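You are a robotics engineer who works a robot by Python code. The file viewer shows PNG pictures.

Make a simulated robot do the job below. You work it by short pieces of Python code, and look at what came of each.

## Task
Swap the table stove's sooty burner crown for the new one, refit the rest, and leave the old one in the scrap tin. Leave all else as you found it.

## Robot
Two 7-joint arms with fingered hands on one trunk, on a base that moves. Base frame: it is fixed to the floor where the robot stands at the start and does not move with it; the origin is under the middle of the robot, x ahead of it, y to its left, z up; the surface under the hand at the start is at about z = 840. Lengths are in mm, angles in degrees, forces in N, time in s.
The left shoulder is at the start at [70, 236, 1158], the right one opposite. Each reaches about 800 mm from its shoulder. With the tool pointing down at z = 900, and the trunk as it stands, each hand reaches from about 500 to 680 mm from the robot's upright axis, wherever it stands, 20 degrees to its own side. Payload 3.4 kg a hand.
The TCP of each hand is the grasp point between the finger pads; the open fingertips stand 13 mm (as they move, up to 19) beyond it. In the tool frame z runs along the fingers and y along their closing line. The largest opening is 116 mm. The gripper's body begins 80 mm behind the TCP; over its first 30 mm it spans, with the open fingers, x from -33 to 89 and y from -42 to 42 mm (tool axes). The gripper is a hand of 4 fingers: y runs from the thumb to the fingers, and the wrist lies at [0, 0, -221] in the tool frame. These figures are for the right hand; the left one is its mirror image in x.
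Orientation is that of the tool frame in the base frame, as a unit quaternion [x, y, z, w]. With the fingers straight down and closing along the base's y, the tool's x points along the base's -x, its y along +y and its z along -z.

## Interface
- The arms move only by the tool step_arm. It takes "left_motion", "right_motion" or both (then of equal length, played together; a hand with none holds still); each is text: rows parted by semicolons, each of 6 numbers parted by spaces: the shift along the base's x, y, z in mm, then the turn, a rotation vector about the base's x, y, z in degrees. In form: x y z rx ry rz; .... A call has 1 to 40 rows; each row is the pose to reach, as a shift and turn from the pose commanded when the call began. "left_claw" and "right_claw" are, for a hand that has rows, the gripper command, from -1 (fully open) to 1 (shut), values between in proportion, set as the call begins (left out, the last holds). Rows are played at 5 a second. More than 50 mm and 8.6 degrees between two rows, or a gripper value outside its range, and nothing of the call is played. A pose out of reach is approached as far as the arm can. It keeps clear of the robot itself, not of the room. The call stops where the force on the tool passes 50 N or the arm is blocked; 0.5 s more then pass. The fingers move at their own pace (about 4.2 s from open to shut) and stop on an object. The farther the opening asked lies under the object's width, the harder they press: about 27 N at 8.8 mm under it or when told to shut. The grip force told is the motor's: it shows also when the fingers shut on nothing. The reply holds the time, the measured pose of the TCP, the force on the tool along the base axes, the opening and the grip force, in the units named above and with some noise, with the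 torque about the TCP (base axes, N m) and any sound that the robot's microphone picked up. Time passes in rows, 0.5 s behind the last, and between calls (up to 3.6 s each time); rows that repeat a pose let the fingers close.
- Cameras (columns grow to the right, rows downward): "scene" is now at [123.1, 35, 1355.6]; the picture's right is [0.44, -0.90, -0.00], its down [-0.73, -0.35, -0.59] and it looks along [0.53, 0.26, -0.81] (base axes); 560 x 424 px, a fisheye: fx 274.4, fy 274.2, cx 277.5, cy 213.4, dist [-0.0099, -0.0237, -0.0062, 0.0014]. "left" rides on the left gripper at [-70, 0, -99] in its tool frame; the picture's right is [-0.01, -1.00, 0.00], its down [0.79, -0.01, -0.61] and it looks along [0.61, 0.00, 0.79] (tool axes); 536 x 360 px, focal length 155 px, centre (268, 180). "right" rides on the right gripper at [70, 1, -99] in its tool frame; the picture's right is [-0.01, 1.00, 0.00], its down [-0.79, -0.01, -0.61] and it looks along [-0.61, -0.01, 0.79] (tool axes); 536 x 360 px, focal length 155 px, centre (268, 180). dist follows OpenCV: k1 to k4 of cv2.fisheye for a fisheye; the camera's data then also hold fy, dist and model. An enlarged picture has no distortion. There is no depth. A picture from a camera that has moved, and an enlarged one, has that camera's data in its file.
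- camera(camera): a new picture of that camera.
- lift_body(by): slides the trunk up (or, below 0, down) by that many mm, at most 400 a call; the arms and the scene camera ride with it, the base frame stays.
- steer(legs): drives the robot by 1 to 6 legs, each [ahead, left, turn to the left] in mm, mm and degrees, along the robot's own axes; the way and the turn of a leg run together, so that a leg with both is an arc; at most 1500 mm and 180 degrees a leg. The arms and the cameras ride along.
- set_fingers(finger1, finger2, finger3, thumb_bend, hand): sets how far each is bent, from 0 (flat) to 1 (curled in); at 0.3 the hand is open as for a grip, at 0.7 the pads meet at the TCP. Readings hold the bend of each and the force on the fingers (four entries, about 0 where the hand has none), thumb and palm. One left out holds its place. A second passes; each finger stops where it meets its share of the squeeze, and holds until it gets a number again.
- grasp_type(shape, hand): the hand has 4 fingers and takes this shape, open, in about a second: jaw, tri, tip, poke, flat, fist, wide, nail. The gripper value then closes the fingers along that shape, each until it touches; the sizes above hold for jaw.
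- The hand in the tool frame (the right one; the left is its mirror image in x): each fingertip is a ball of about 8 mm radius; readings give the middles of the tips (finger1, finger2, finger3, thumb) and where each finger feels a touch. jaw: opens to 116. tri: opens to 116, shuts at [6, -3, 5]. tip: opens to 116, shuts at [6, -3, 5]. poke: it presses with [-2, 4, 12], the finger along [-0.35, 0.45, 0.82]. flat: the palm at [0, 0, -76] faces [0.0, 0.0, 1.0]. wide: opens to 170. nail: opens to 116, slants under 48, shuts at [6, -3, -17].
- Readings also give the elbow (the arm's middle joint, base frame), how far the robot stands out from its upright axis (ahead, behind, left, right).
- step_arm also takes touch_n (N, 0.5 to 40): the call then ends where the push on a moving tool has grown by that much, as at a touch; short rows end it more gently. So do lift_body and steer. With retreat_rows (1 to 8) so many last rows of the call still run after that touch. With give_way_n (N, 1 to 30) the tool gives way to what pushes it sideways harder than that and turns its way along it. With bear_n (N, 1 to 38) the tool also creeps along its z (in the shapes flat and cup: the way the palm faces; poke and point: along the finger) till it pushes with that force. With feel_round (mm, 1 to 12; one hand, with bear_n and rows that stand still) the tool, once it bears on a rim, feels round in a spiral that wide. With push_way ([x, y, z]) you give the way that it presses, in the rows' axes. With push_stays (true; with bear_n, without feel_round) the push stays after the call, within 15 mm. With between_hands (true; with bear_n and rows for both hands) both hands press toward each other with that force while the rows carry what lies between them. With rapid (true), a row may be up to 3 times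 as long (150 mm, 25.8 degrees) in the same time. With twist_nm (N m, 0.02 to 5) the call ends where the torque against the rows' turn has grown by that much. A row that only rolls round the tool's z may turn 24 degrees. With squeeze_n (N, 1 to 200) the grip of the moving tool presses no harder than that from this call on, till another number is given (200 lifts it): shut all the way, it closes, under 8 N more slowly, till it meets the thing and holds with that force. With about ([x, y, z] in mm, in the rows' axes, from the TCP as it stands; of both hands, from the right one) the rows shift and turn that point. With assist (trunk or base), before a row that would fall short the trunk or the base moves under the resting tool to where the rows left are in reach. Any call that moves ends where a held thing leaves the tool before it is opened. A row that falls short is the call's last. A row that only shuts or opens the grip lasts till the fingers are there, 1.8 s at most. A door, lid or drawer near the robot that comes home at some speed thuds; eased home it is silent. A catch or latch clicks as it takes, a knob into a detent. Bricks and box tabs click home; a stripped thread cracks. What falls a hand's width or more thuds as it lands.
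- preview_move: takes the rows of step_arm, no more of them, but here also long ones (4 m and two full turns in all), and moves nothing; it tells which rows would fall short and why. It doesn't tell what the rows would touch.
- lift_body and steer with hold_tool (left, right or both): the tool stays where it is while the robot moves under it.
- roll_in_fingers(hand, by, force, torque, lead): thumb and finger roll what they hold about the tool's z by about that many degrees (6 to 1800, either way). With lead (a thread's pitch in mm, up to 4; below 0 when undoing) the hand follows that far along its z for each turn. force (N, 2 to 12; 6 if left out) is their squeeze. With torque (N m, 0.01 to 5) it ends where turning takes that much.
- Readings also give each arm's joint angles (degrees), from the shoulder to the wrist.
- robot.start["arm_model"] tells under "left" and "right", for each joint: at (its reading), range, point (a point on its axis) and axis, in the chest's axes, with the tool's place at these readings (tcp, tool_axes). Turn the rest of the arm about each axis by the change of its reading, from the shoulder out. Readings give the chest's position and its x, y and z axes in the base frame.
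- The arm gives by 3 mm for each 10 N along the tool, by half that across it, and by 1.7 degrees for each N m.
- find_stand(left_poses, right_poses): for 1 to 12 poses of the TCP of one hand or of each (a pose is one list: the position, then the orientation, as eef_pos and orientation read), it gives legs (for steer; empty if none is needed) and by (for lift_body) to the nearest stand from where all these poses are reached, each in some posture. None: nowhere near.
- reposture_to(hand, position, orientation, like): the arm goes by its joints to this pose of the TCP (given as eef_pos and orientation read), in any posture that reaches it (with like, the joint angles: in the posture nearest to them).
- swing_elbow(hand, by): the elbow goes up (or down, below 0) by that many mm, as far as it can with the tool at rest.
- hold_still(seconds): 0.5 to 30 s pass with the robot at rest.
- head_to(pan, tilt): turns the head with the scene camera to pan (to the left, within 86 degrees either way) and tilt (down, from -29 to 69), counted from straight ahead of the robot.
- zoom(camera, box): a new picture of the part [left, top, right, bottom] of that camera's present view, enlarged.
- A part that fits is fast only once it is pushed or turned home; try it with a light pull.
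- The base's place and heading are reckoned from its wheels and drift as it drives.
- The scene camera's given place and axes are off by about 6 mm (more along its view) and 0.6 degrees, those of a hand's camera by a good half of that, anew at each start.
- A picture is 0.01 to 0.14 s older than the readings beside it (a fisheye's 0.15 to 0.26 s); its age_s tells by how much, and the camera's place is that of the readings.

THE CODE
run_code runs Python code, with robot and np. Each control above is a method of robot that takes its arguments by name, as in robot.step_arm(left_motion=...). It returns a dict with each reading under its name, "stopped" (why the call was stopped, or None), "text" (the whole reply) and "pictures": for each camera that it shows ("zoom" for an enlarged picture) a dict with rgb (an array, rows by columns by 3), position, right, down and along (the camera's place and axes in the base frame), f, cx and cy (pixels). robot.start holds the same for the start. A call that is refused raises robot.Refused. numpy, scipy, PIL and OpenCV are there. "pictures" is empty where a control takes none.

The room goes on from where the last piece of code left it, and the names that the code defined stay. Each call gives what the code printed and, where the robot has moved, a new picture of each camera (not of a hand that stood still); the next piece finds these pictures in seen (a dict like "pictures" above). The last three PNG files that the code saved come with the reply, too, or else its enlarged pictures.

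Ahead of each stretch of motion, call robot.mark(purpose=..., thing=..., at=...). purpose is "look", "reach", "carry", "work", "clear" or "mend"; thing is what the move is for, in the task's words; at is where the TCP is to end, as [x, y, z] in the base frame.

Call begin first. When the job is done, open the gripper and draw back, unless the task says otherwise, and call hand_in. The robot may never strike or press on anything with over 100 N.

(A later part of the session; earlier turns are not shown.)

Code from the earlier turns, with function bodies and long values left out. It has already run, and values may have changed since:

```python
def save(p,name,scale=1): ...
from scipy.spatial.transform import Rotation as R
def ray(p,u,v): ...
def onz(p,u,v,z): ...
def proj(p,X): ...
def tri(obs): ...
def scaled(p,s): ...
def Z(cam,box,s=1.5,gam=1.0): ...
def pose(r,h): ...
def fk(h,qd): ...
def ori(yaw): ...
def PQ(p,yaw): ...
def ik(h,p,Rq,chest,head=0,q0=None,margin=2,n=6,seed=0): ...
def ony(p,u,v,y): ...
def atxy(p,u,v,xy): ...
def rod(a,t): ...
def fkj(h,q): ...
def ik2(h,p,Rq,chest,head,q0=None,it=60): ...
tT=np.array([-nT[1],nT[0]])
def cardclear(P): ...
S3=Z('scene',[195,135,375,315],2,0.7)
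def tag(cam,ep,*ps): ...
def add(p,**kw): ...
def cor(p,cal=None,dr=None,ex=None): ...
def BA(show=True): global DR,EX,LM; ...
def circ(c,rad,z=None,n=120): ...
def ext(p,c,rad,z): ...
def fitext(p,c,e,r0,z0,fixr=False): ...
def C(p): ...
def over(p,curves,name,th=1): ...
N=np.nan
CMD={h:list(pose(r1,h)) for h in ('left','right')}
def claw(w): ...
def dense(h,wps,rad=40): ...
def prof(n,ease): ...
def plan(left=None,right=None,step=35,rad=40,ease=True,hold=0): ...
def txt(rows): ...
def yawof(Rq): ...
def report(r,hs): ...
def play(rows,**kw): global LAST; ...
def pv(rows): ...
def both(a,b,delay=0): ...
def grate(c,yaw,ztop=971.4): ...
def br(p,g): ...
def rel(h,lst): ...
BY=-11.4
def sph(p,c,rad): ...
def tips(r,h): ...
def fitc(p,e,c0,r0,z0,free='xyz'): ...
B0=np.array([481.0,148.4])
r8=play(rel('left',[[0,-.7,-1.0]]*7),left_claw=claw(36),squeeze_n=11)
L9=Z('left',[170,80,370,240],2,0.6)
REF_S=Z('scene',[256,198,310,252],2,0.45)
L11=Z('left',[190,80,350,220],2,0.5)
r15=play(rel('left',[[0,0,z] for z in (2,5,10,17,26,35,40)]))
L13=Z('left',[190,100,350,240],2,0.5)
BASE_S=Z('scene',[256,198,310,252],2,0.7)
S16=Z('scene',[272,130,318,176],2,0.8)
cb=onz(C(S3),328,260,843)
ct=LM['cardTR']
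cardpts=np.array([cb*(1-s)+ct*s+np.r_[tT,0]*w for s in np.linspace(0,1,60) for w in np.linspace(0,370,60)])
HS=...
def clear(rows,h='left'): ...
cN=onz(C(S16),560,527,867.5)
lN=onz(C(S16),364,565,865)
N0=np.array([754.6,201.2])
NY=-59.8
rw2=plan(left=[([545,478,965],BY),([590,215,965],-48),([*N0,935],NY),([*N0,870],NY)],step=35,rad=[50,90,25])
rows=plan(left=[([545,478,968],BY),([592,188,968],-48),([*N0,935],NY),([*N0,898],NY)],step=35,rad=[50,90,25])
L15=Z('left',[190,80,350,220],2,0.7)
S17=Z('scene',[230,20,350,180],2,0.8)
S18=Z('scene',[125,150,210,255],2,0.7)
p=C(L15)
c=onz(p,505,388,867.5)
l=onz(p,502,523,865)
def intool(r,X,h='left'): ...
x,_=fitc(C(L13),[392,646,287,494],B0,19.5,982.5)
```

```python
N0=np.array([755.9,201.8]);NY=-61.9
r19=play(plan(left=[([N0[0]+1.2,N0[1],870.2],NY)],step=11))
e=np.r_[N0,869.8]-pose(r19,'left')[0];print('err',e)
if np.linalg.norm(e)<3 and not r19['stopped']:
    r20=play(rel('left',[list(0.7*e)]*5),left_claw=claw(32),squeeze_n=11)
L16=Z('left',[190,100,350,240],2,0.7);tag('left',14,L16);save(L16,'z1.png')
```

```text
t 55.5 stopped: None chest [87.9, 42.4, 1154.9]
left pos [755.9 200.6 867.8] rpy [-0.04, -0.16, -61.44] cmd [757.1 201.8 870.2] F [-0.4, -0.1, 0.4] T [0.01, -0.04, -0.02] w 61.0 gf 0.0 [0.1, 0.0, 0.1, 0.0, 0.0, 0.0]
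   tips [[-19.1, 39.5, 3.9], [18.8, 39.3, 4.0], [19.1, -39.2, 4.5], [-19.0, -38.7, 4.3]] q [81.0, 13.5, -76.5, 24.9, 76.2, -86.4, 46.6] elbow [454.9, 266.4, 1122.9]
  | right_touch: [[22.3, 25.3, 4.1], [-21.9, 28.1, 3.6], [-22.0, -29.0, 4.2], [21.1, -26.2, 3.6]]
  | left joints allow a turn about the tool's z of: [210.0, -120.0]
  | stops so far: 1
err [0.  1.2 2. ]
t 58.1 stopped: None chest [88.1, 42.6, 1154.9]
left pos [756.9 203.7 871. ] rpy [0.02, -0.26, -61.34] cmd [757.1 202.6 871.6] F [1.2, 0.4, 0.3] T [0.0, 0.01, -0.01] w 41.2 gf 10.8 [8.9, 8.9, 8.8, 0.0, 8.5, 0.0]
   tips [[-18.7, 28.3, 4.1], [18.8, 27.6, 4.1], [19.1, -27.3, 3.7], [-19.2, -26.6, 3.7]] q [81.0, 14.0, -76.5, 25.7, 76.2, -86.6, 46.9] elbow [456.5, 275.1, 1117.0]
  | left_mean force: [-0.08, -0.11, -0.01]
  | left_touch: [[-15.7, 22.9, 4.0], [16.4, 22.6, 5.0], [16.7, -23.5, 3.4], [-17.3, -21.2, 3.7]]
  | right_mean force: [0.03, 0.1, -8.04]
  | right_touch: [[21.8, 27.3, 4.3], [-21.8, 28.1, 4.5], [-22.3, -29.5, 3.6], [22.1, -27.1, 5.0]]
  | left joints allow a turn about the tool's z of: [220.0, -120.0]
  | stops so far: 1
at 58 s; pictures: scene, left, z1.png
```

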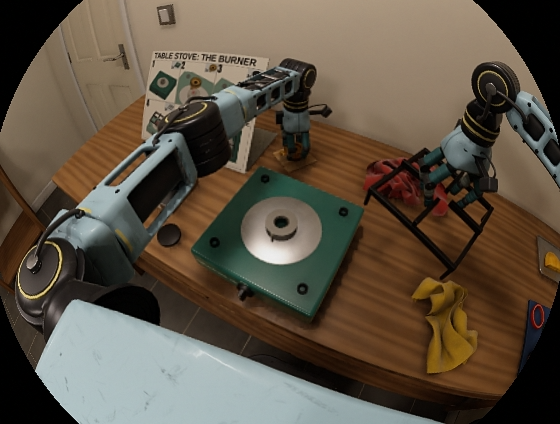

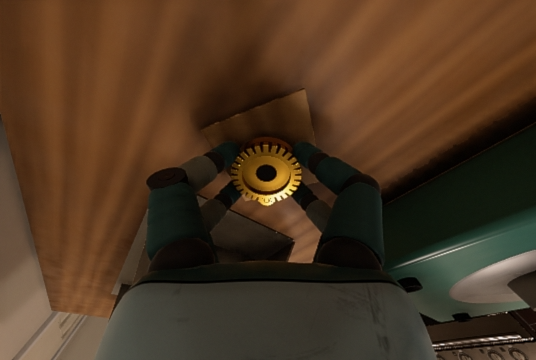

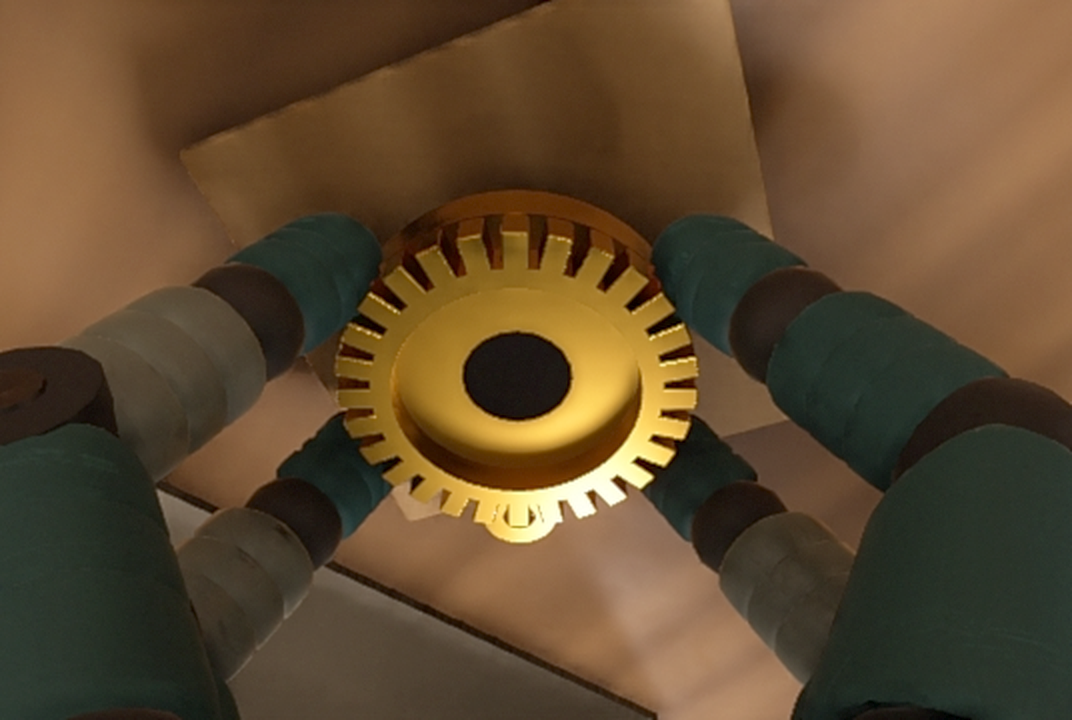

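```python
robot.mark(purpose='carry',thing='new burner crown',at=[481,148,942])
r21=play(rel('left',[[-.3,-.5,z] for z in (2,5,10,17,26,33)]))
S19=Z('scene',[268,122,322,176],2,0.8);tag('scene',15,S19); save(S19,'z1.png')
rows=plan(left=[([752,198,955],NY),([640,168,990],-48),([*B0,990],BY),([B0[0]+1.2,B0[1]+.5,964],BY)],step=32,rad=[30,50,20]);print(len(rows['left']),clear(rows));pv(rows)
```

```text
t 60.8 stopped: None chest [88.1, 42.6, 1154.9]
left pos [755.5 201.5 904.5] rpy [0.02, -0.26, -61.34] cmd [756.8 202.1 904.6] F [0.2, -0.4, -1.0] T [-0.01, -0.02, 0.0] w 41.2 gf 10.5 [8.8, 8.9, 8.9, 0.1, 8.4, 0.0]
   tips [[-18.7, 28.3, 4.1], [18.8, 27.6, 4.1], [19.1, -27.3, 3.7], [-19.2, -26.6, 3.7]] q [83.3, 17.0, -75.3, 31.9, 75.9, -90.8, 49.7] elbow [457.9, 286.3, 1131.0]
  | left_touch: [[-16.2, 22.8, 4.2], [16.0, 23.1, 3.8], [16.3, -22.7, 4.5], [-17.5, -21.7, 4.3]]
  | right_touch: [[22.4, 28.1, 4.4], [-22.6, 28.5, 3.9], [-22.3, -29.1, 4.1], [22.6, -27.3, 4.1]]
  | left joints allow a turn about the tool's z of: [220.0, -120.0]
  | stops so far: 1
15 [(34, 7), (36, 7), (46, 7), (41, 9), (49, 9), (71, 9), (97, 9), (119, 15), (136, 15), (156, 15), (177, 15), (199, 17), (214, 17), (211, 17), (208, 17)]
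every row is in reach
left fingertips at the last pose, as now bent (base frame): [[505.0, 173.0, 960.0], [468.0, 181.0, 960.0], [457.0, 127.0, 960.0], [495.0, 119.0, 960.0]]
at 61 s; pictures: scene, left, z1.png
```

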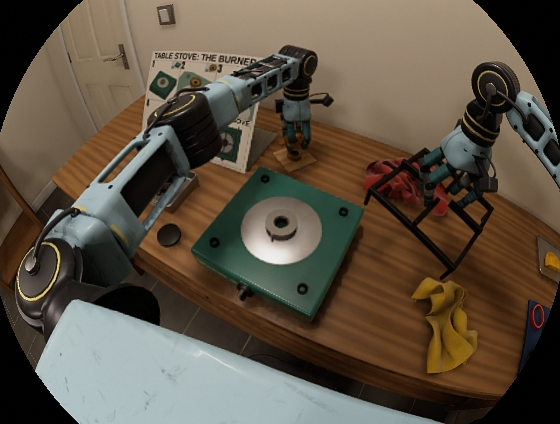

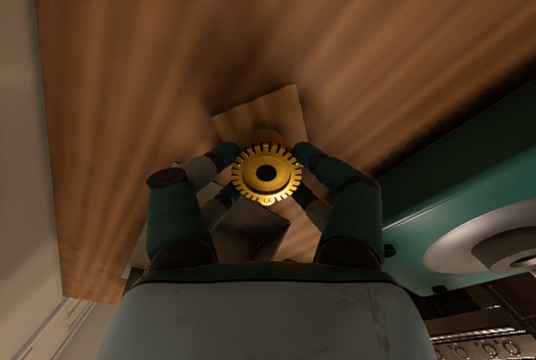

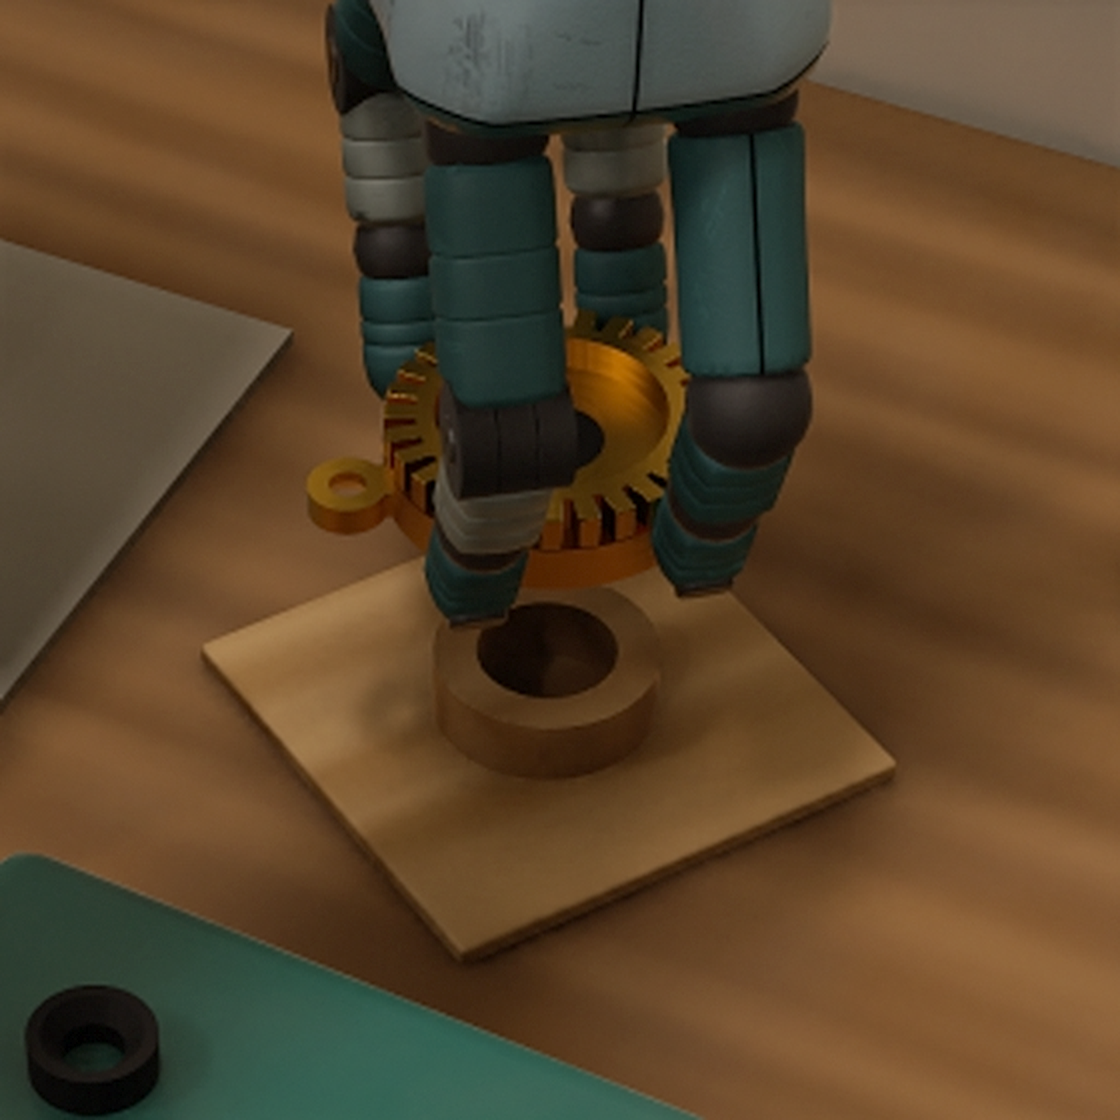

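```python
r22=play(rows)
L17=Z('left',[190,100,350,240],2,0.7);tag('left',16,L17);save(L17,'z1.png')
S20=Z('scene',[252,192,312,252],2,0.6);tag('scene',16,S20);save(S20,'z2.png')
R10=Z('right',[446,55,536,145],2,0.5);tag('right',16,R10);save(R10,'z3.png')
```

```text
t 65.4 stopped: None chest [87.3, 42.9, 1154.6]
left pos [481.4 150.7 964.2] rpy [0.0, 0.0, -11.25] cmd [482.2 148.9 964. ] F [-1.3, -0.3, -0.6] T [0.02, 0.01, -0.03] w 41.7 gf 11.0 [8.4, 9.2, 9.6, 0.0, 8.6, 0.0]
   tips [[-18.7, 28.3, 4.1], [18.8, 27.6, 4.1], [19.1, -27.7, 4.4], [-19.4, -28.1, 4.2]] q [79.1, 51.0, -71.9, 125.0, 89.7, -101.7, 158.8] elbow [397.5, 437.4, 1126.2]
  | left_touch: [[-15.9, 23.1, 4.2], [16.7, 23.3, 3.5], [16.4, -22.0, 4.4], [-15.3, -23.3, 3.9]]
  | right_touch: [[21.6, 26.6, 3.6], [-22.0, 27.6, 3.9], [-22.4, -28.1, 4.3], [22.3, -26.9, 4.3]]
  | left joints allow a turn about the tool's z of: [330.0, -10.0]
  | stops so far: 1
at 65 s; pictures: scene, left, z1.png, z2.png, z3.png
```

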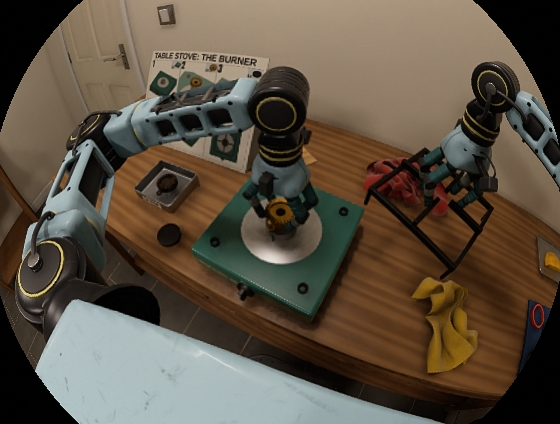

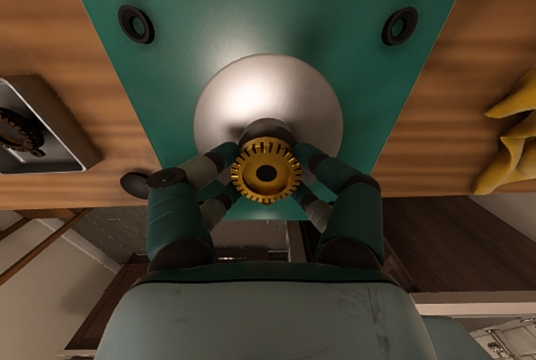

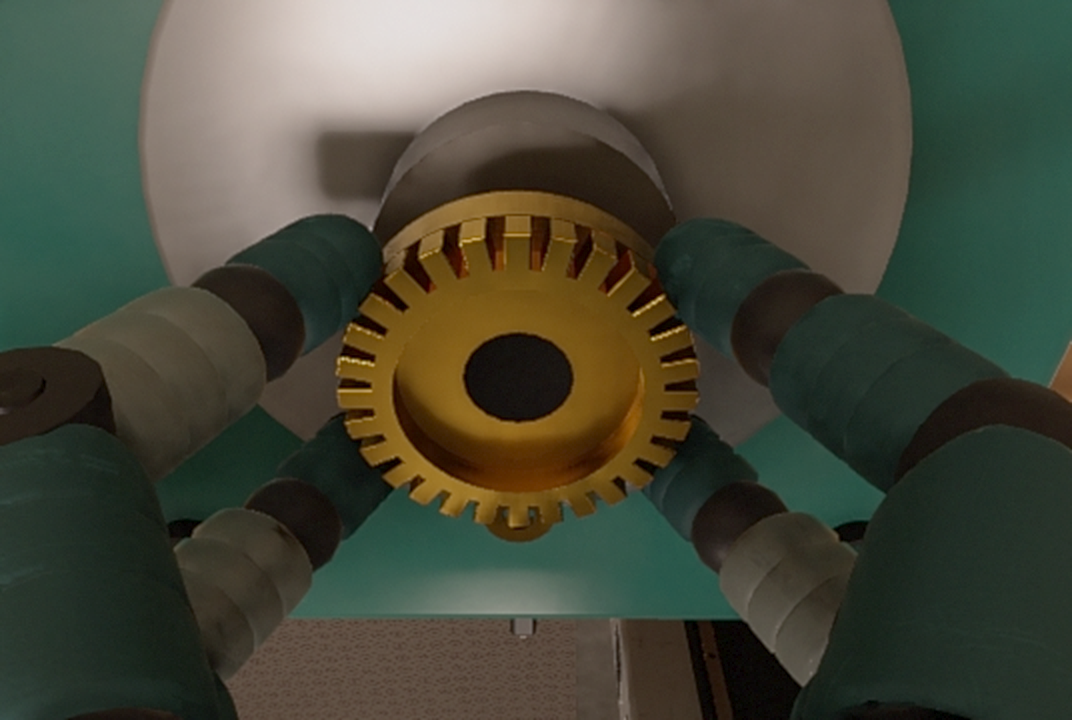

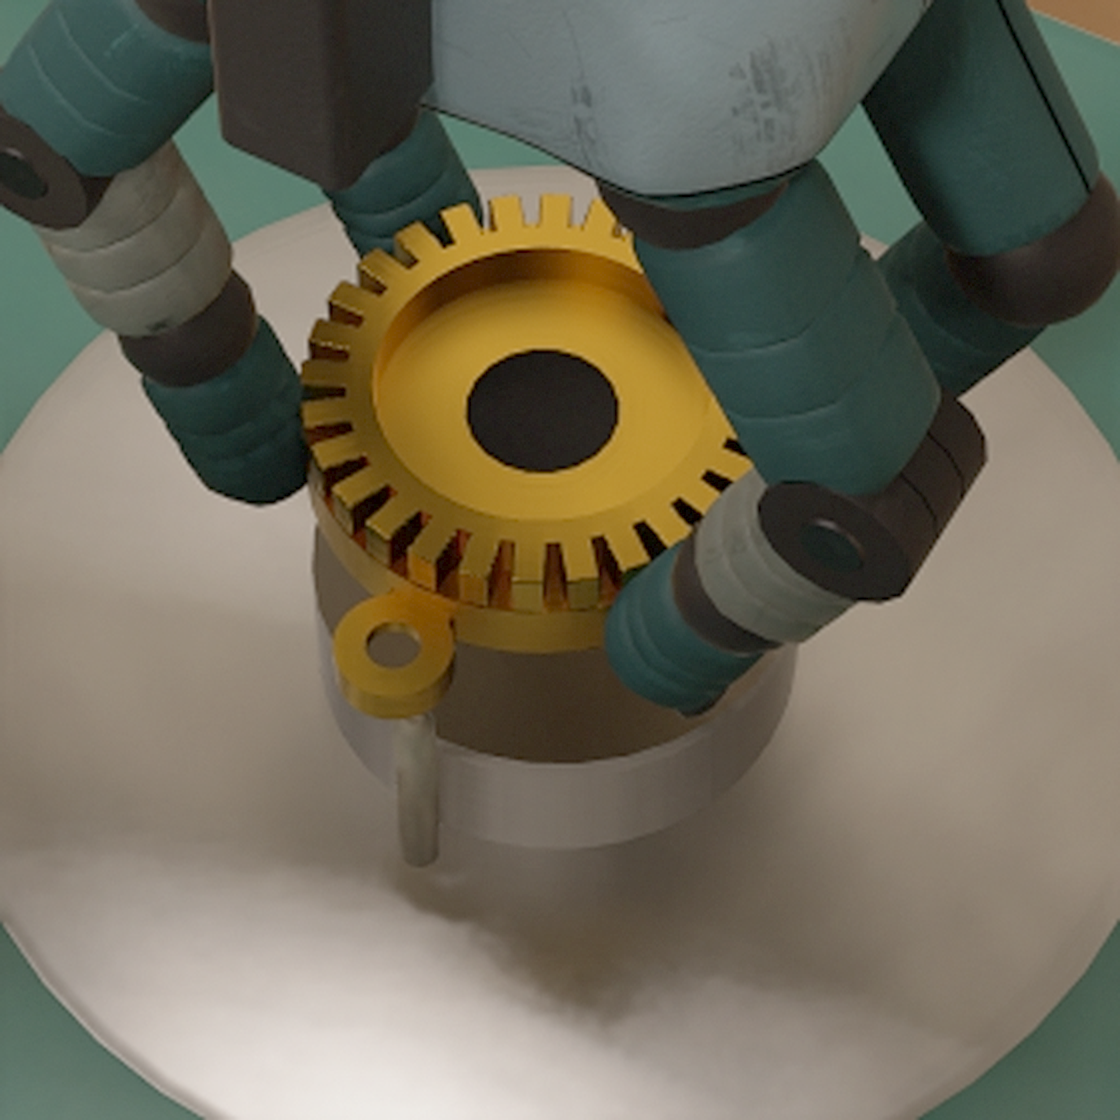

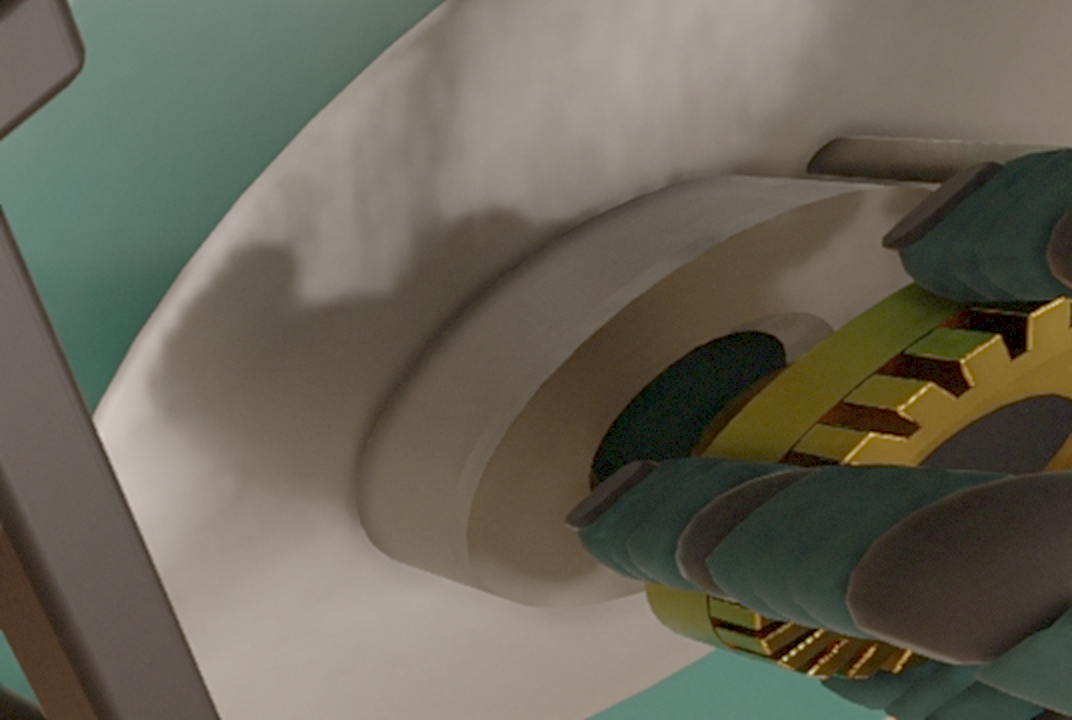

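```python
p=C(S20);z=pose(r22,'left')[0][2]
print('disc',onz(p,543,411,z-4.0),'lug',onz(p,394,644,z-6.5),'pin base',onz(p,420,850,911.5),'| ref disc',onz(C(REF_S),550,492,937.7),'lug',onz(C(REF_S),407,722,935.2),'pin base',onz(C(BASE_S),412,806,911.5))
r23=play(rel('left',[[0,-1.0,-2.5],[0,-1.8,-5.5],[0,-1.8,-7.5]]))
S21=Z('scene',[252,192,312,252],2,0.6);tag('scene',16,S21);save(S21,'z2.png')
```

```text
disc [480.3 149.9 960.2] lug [446.  156.1 957.7] pin base [447.  154.5 911.5] | ref disc [481.9 148.6 937.7] lug [447.  154.8 935.2] pin base [446.9 154.6 911.5]
t 66.6 stopped: None chest [87.3, 42.9, 1153.4]
left pos [480.7 148.2 956.5] rpy [-0.01, 0.11, -11.36] cmd [482.2 147.1 956.5] F [0.2, -0.6, -1.9] T [-0.04, 0.02, -0.03] w 41.7 gf 10.9 [8.3, 9.3, 9.5, 0.0, 8.6, 0.1]
   tips [[-18.7, 28.3, 4.1], [18.8, 27.6, 4.1], [19.1, -27.7, 4.4], [-19.4, -28.1, 4.2]] q [78.3, 50.6, -72.6, 124.8, 88.4, -101.0, 158.9] elbow [397.6, 436.7, 1121.2]
  | left_touch: [[-15.2, 23.0, 4.1], [15.8, 22.9, 4.4], [16.2, -23.0, 4.1], [-15.5, -23.5, 4.2]]
  | right_touch: [[21.8, 27.4, 3.8], [-21.6, 27.6, 4.1], [-22.6, -29.9, 3.5], [21.9, -26.2, 3.9]]
  | left joints allow a turn about the tool's z of: [330.0, -10.0]
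  | stops so far: 1
at 67 s; pictures: scene, left, z2.png
```

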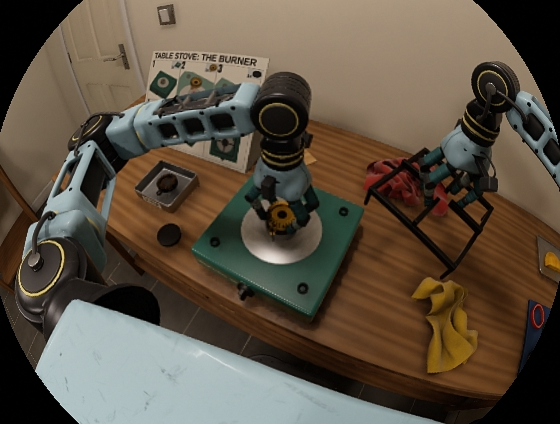

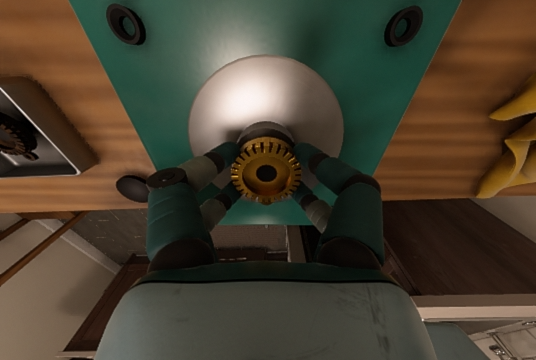

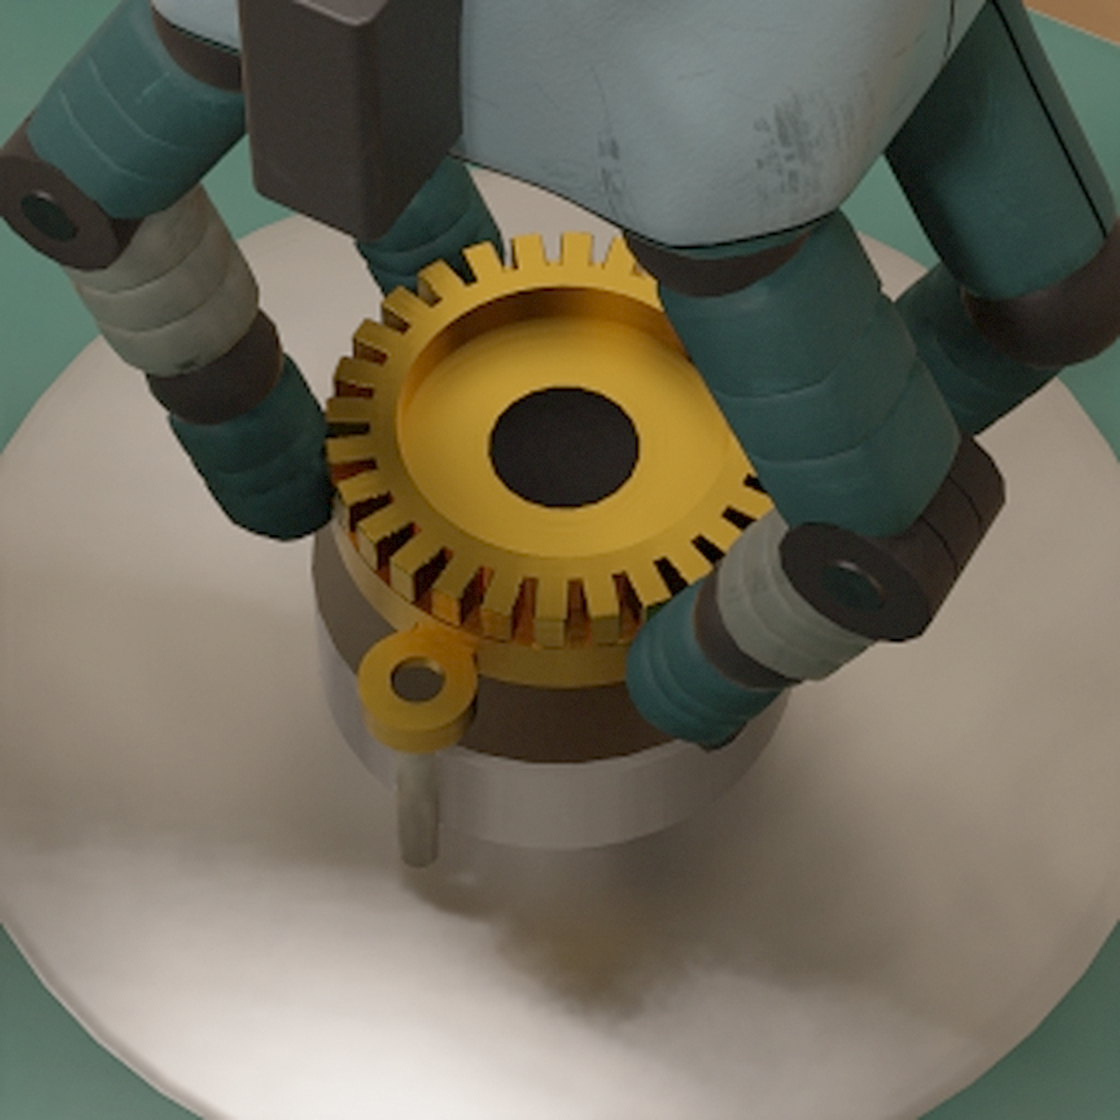

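```python
p=C(S21);z=pose(r23,'left')[0][2]
print('disc',onz(p,564,447,z-4.0),'lug',onz(p,418,679,z-6.5),'pin base',onz(p,420,850,911.5))
robot.mark(purpose='work',thing='new burner crown',at=[481,148,941])
r24=play(rel('left',[[.3,.5,-z] for z in (2,4,6,8,10,12,14,15.5,17,18)]),touch_n=6)
S22=Z('scene',[252,192,312,252],2,0.6);tag('scene',16,S22);save(S22,'z2.png')
L18=Z('left',[190,100,350,240],2,0.7);tag('left',17,L18);save(L18,'z1.png')
R11=Z('right',[446,55,536,145],2,0.5);tag('right',16,R11);save(R11,'z3.png')
```

```text
disc [481.4 147.8 952.5] lug [447.  153.9 950. ] pin base [447.  154.6 911.5]
t 69.4 stopped: stopped in row 10 (left hand): the force on the tool changed by as much as was asked; the commanded pose now lies on the row's line, as far along as the tool got chest [87.1, 42.7, 1153.3]
left pos [481.8 148.4 940.7] rpy [-0.01, 0.11, -11.36] cmd [481.8 148.4 940.7] F [0.4, -0.8, 0.5] T [0.0, 0.01, 0.01] w 42.6 gf 10.9 [8.2, 9.4, 9.8, 0.1, 8.8, 0.0]
   tips [[-18.7, 28.3, 4.1], [19.0, 27.0, 3.7], [19.1, -27.7, 4.4], [-19.4, -28.1, 4.2]] q [76.6, 51.1, -73.6, 124.9, 86.2, -99.5, 158.3] elbow [393.6, 439.3, 1113.1]
  | left_touch: [[-15.6, 23.4, 3.7], [15.8, 23.8, 2.7], [16.3, -22.9, 3.7], [-16.3, -22.9, 3.3]]
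  | right_touch: [[22.0, 26.8, 3.9], [-22.3, 27.8, 3.9], [-22.6, -28.9, 4.2], [21.4, -27.8, 3.4]]
  | left joints allow a turn about the tool's z of: [330.0, -10.0]
  | stops so far: 1
  | stopped in row 10 (left hand): the force on the tool changed by as much as was asked; the commanded pose now lies on the row's line, as far along as the tool got
at 69 s; pictures: scene, left, z2.png, z1.png, z3.png
```

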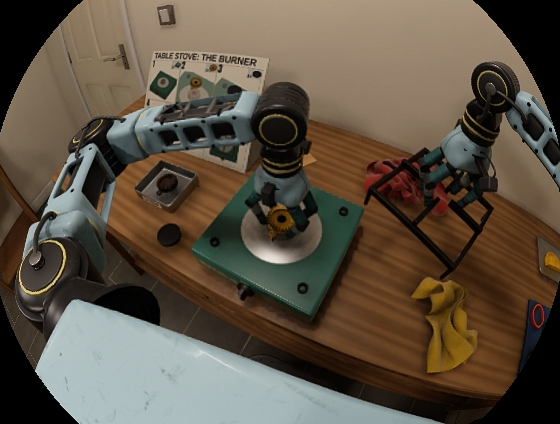

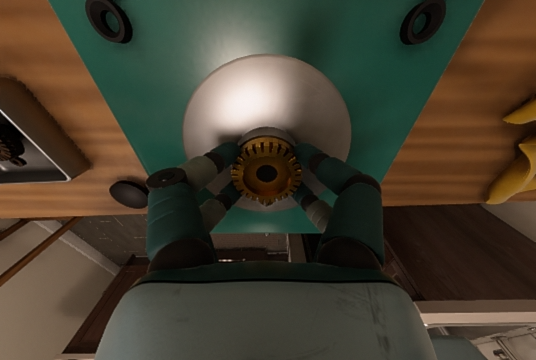

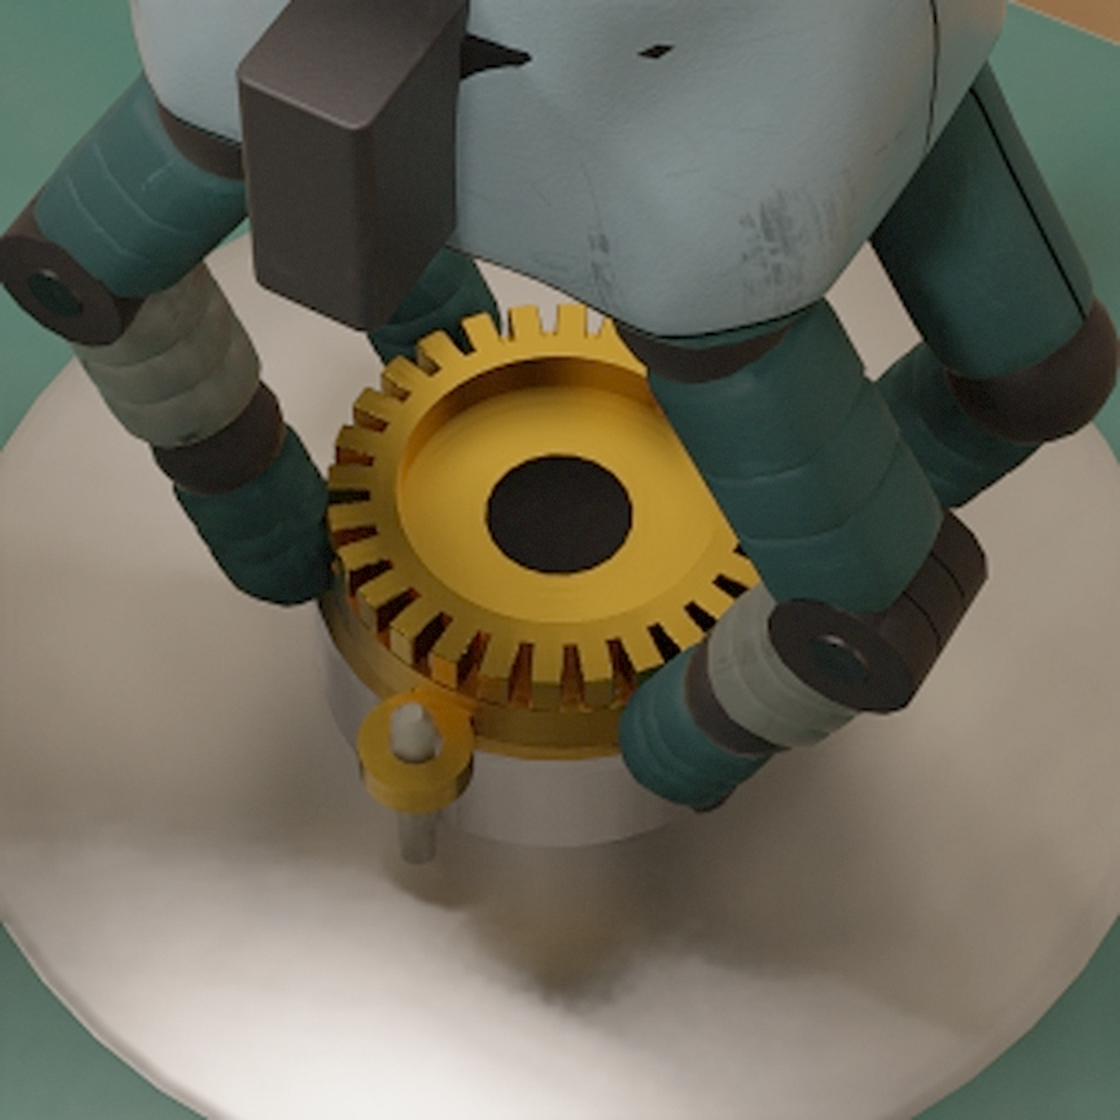

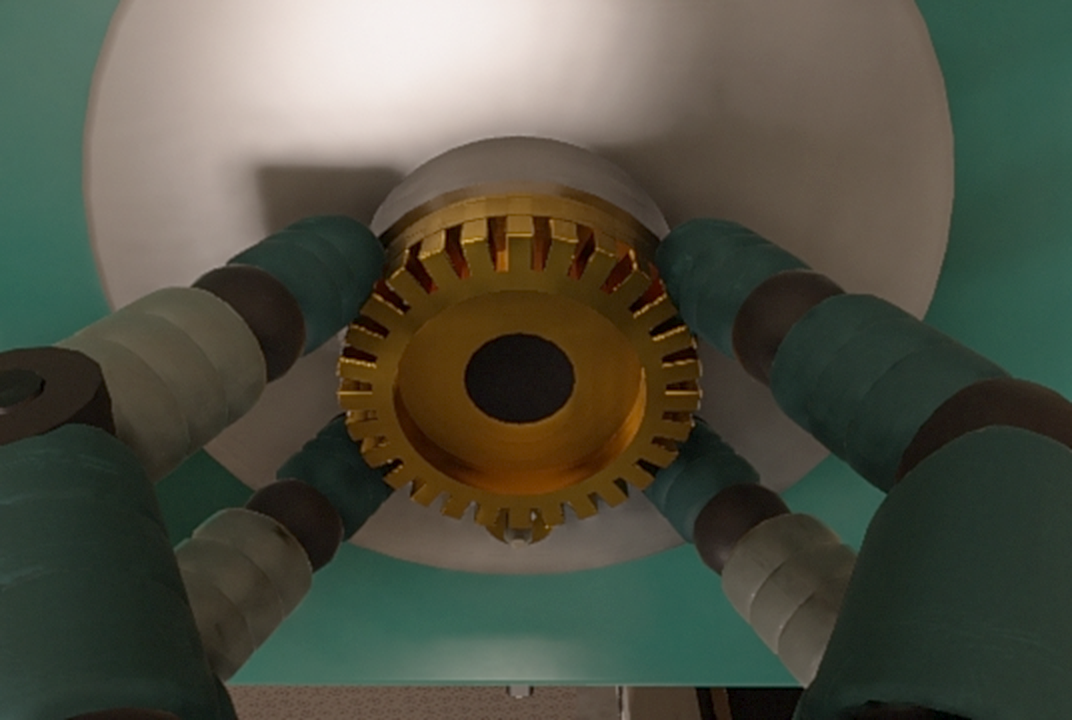

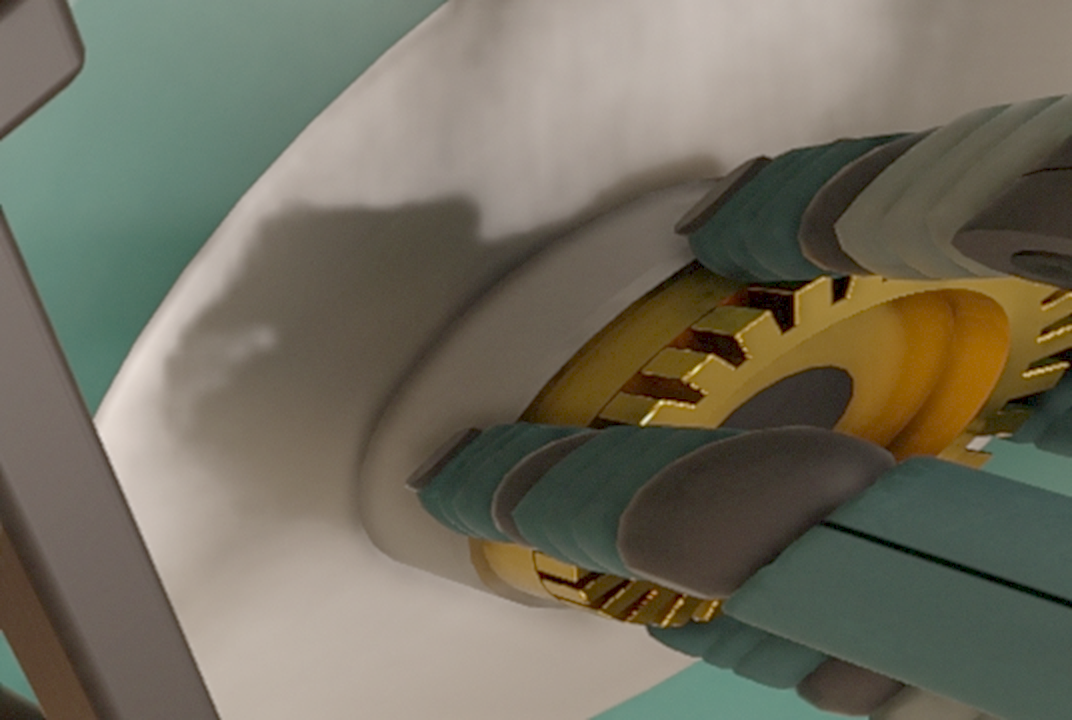

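```python
robot.mark(purpose='clear',thing='new burner crown',at=[481,148,985])
play(rel('left',[[0,0,0.3]]),left_claw=claw(64))
robot.mark(purpose='reach',thing='burner cap',at=[419,398,854])
CP=np.array([418.6,397.6])
r25=play(plan(left=[([481.5,148.4,992],BY),([*CP,975],BY),([*CP,880],BY)],step=35,rad=[22,55]))
L19=Z('left',[190,80,350,220],2,0.6);tag('left',18,L19);save(L19,'z1.png')
NEW_S=Z('scene',[256,198,310,252],2,0.7);tag('scene',18,NEW_S);save(NEW_S,'z2.png')
NEW_R=Z('right',[446,55,536,145],2,0.6);tag('right',18,NEW_R);save(NEW_R,'z3.png')
```

```text
t 71.1 stopped: None chest [87.1, 42.9, 1153.4]
left pos [481.7 147.  942. ] rpy [-0.01, 0.11, -11.36] cmd [481.8 148.4 941. ] F [-0.1, -0.6, -0.1] T [-0.01, 0.0, 0.01] w 64.7 gf 0.2 [0.0, 0.0, 0.0, 0.0, 0.1, 0.0]
   tips [[-18.8, 39.3, 5.7], [19.1, 41.5, 5.3], [18.6, -40.1, 5.1], [-19.1, -40.0, 5.3]] q [76.6, 51.0, -73.6, 125.0, 86.2, -99.5, 158.5] elbow [395.3, 435.5, 1116.2]
  | right_touch: [[22.0, 26.6, 4.5], [-23.5, 27.1, 3.6], [-22.1, -28.0, 3.8], [21.8, -27.1, 3.9]]
  | left joints allow a turn about the tool's z of: [330.0, -10.0]
  | stops so far: 1
t 74.5 stopped: None chest [87.6, 43.7, 1154.1]
left pos [418.5 396.6 880.4] rpy [-0.01, 0.11, -11.36] cmd [418.6 397.6 880. ] F [0.4, 0.4, 0.3] T [-0.01, 0.03, -0.02] w 64.7 gf 0.1 [0.1, 0.1, 0.0, 0.1, 0.0, 0.0]
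   tips [[-18.8, 39.3, 5.7], [19.1, 41.5, 5.3], [18.6, -40.1, 5.1], [-19.1, -40.0, 5.3]] q [66.6, 109.7, -81.5, 136.0, 85.4, -74.9, 113.5] elbow [157.6, 540.5, 1184.7]
  | right_touch: [[21.9, 27.4, 3.9], [-21.8, 27.9, 4.2], [-21.7, -29.1, 4.2], [22.4, -26.6, 2.9]]
  | left joints allow a turn about the tool's z of: [280.0, -50.0]
  | stops so far: 1
at 75 s; pictures: scene, left, z1.png, z2.png, z3.png
```

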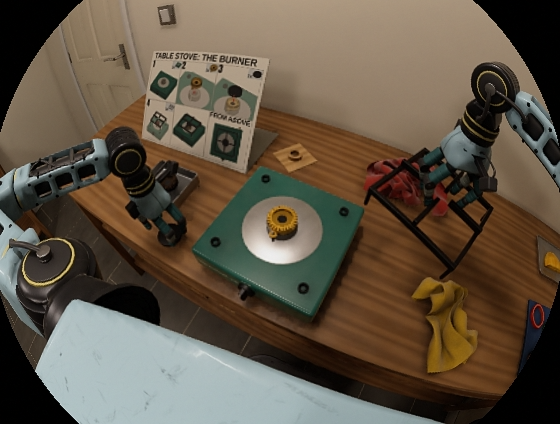

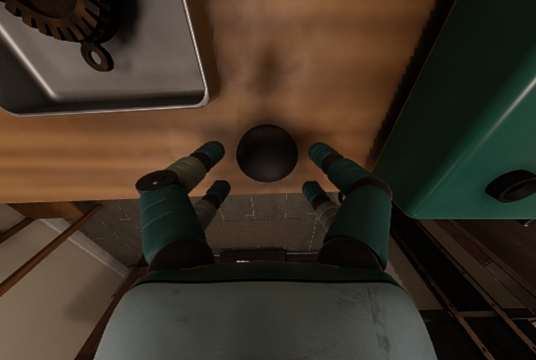

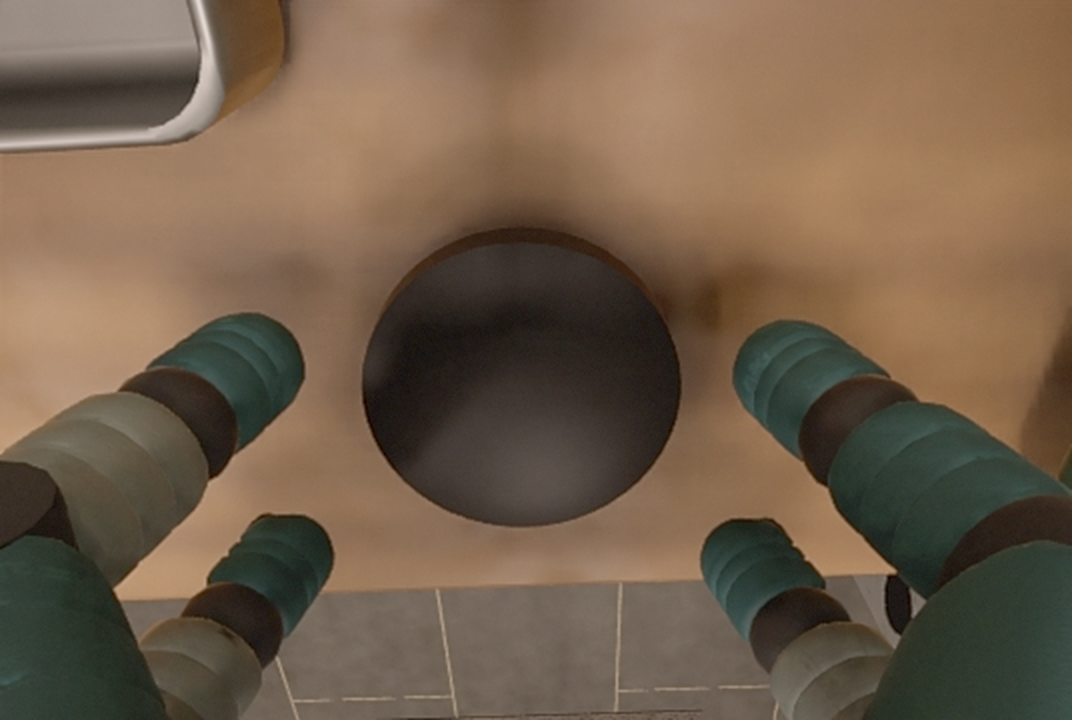

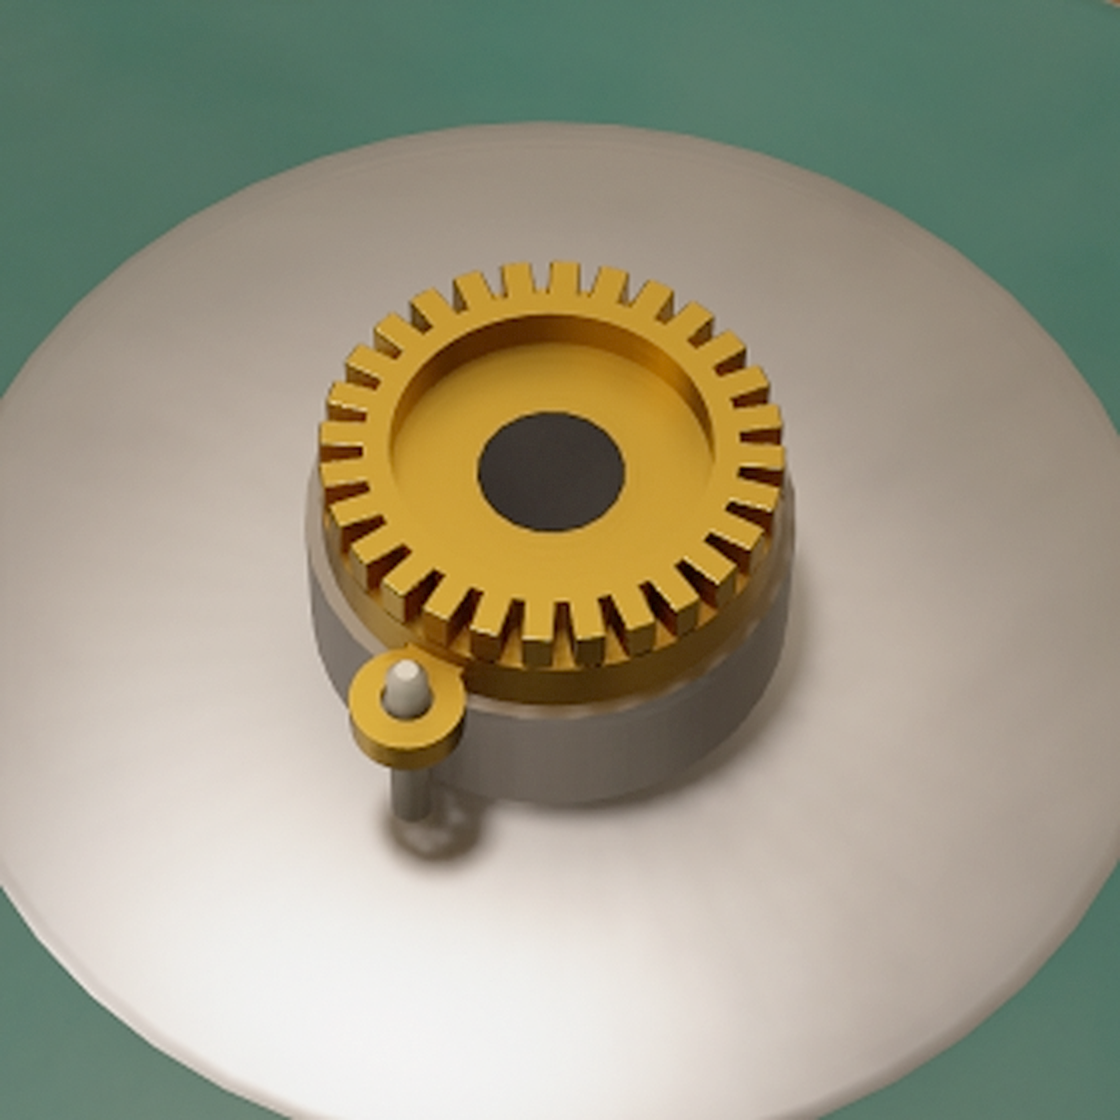

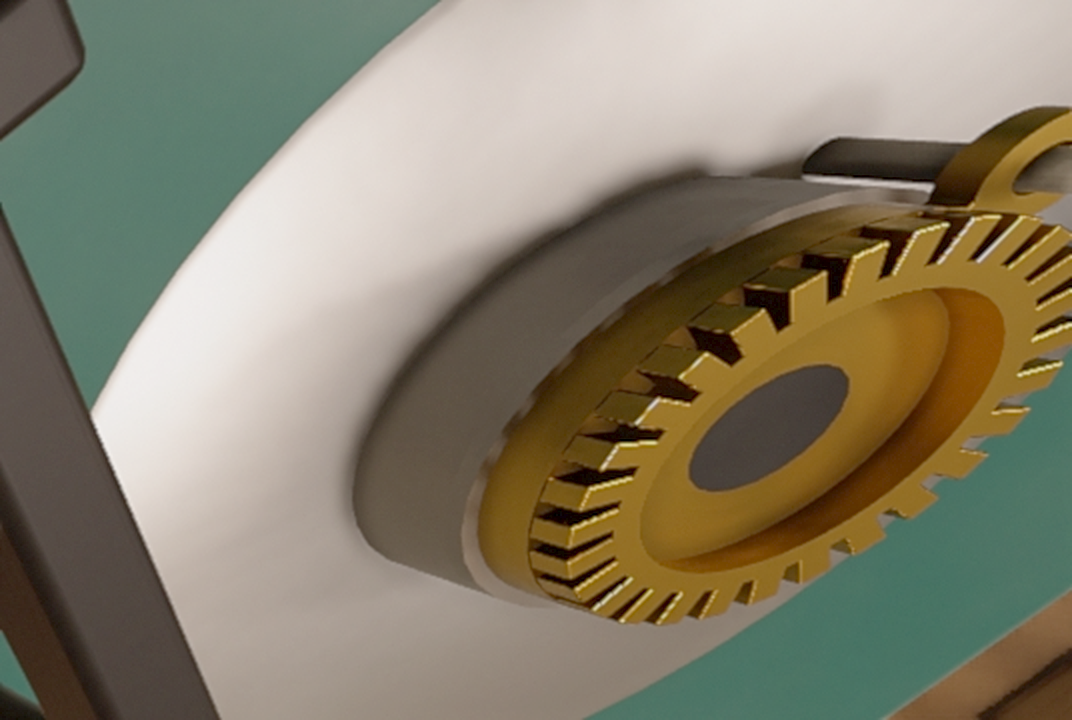

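```python
xc,_=fitc(C(L19),[362,681,242,527],CP,29.5,853);print(xc,_)
xr,_=fitc(C(L9),[355,686,273,547],B0,29.5,952);print('ref in hand',intool(r8,xr),xr,_)
xc2,_=fitc(C(L19),[362,681,242,527],CP,29.5,852.8,'xy');print(xc2,_)
tgt=np.r_[xc2+[.5,.4],854.2]
r26=play(plan(left=[(tgt+[0,.6,0.3],BY)],step=11))
e=tgt-pose(r26,'left')[0];print('err',e)
if np.linalg.norm(e)<3 and not r26['stopped']:
    r27=play(rel('left',[list(0.6*e)]*5),left_claw=claw(36),squeeze_n=11)
L20=Z('left',[170,80,370,240],2,0.6);tag('left',19,L20);save(L20,'z1.png')
```

```text
[417.2 397.5 852. ] [-0.3  0.3  0.3 -0.4]
ref in hand [ 1.1  0.9 -0.1] [481.1 150.1 952.7] [-0.3  0.3  0.3 -0.4]
[417.5 397.5] [-1.3  1.3 -0.1  0.7]
t 76.0 stopped: None chest [87.7, 43.7, 1154.1]
left pos [417.7 399.  856. ] rpy [-0.01, 0.11, -11.36] cmd [418.  398.5 854.5] F [-0.7, -0.1, 0.0] T [-0.01, -0.01, 0.0] w 64.7 gf 0.2 [0.0, 0.1, 0.0, 0.0, 0.1, 0.0]
   tips [[-18.8, 39.3, 5.7], [19.1, 41.5, 5.3], [18.6, -40.1, 5.1], [-19.1, -40.0, 5.3]] q [64.0, 108.1, -84.4, 134.7, 81.8, -70.7, 114.4] elbow [165.1, 543.1, 1180.9]
  | right_touch: [[22.3, 27.0, 3.6], [-22.3, 28.2, 3.6], [-21.4, -29.6, 4.0], [21.9, -26.9, 4.0]]
  | left joints allow a turn about the tool's z of: [280.0, -50.0]
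  | stops so far: 1
err [ 0.3 -1.1 -1.8]
t 77.6 stopped: None chest [87.8, 43.7, 1154.1]
left pos [417.5 398.6 853.7] rpy [-0.01, 0.11, -11.36] cmd [418.2 397.8 853.4] F [0.1, -0.4, 0.8] T [0.04, -0.03, -0.03] w 43.8 gf 11.1 [9.9, 8.8, 9.0, 0.1, 9.0, 0.0]
   tips [[-18.6, 29.1, 4.4], [18.8, 29.4, 3.8], [19.3, -29.3, 3.9], [-19.2, -28.7, 4.6]] q [63.8, 107.8, -84.6, 134.6, 81.5, -70.5, 114.6] elbow [167.6, 542.2, 1181.0]
  | left_mean force: [0.35, 0.14, 0.29]
  | left_touch: [[-15.7, 24.6, 3.7], [15.6, 25.2, 3.4], [15.9, -25.5, 4.0], [-15.3, -24.2, 4.0]]
  | right_mean force: [0.0, -0.21, -7.96]
  | right_touch: [[21.6, 26.8, 3.7], [-22.6, 28.5, 3.6], [-21.7, -29.1, 4.0], [22.1, -26.3, 4.2]]
  | left joints allow a turn about the tool's z of: [280.0, -50.0]
  | stops so far: 1
at 78 s; pictures: scene, left, z1.png
```

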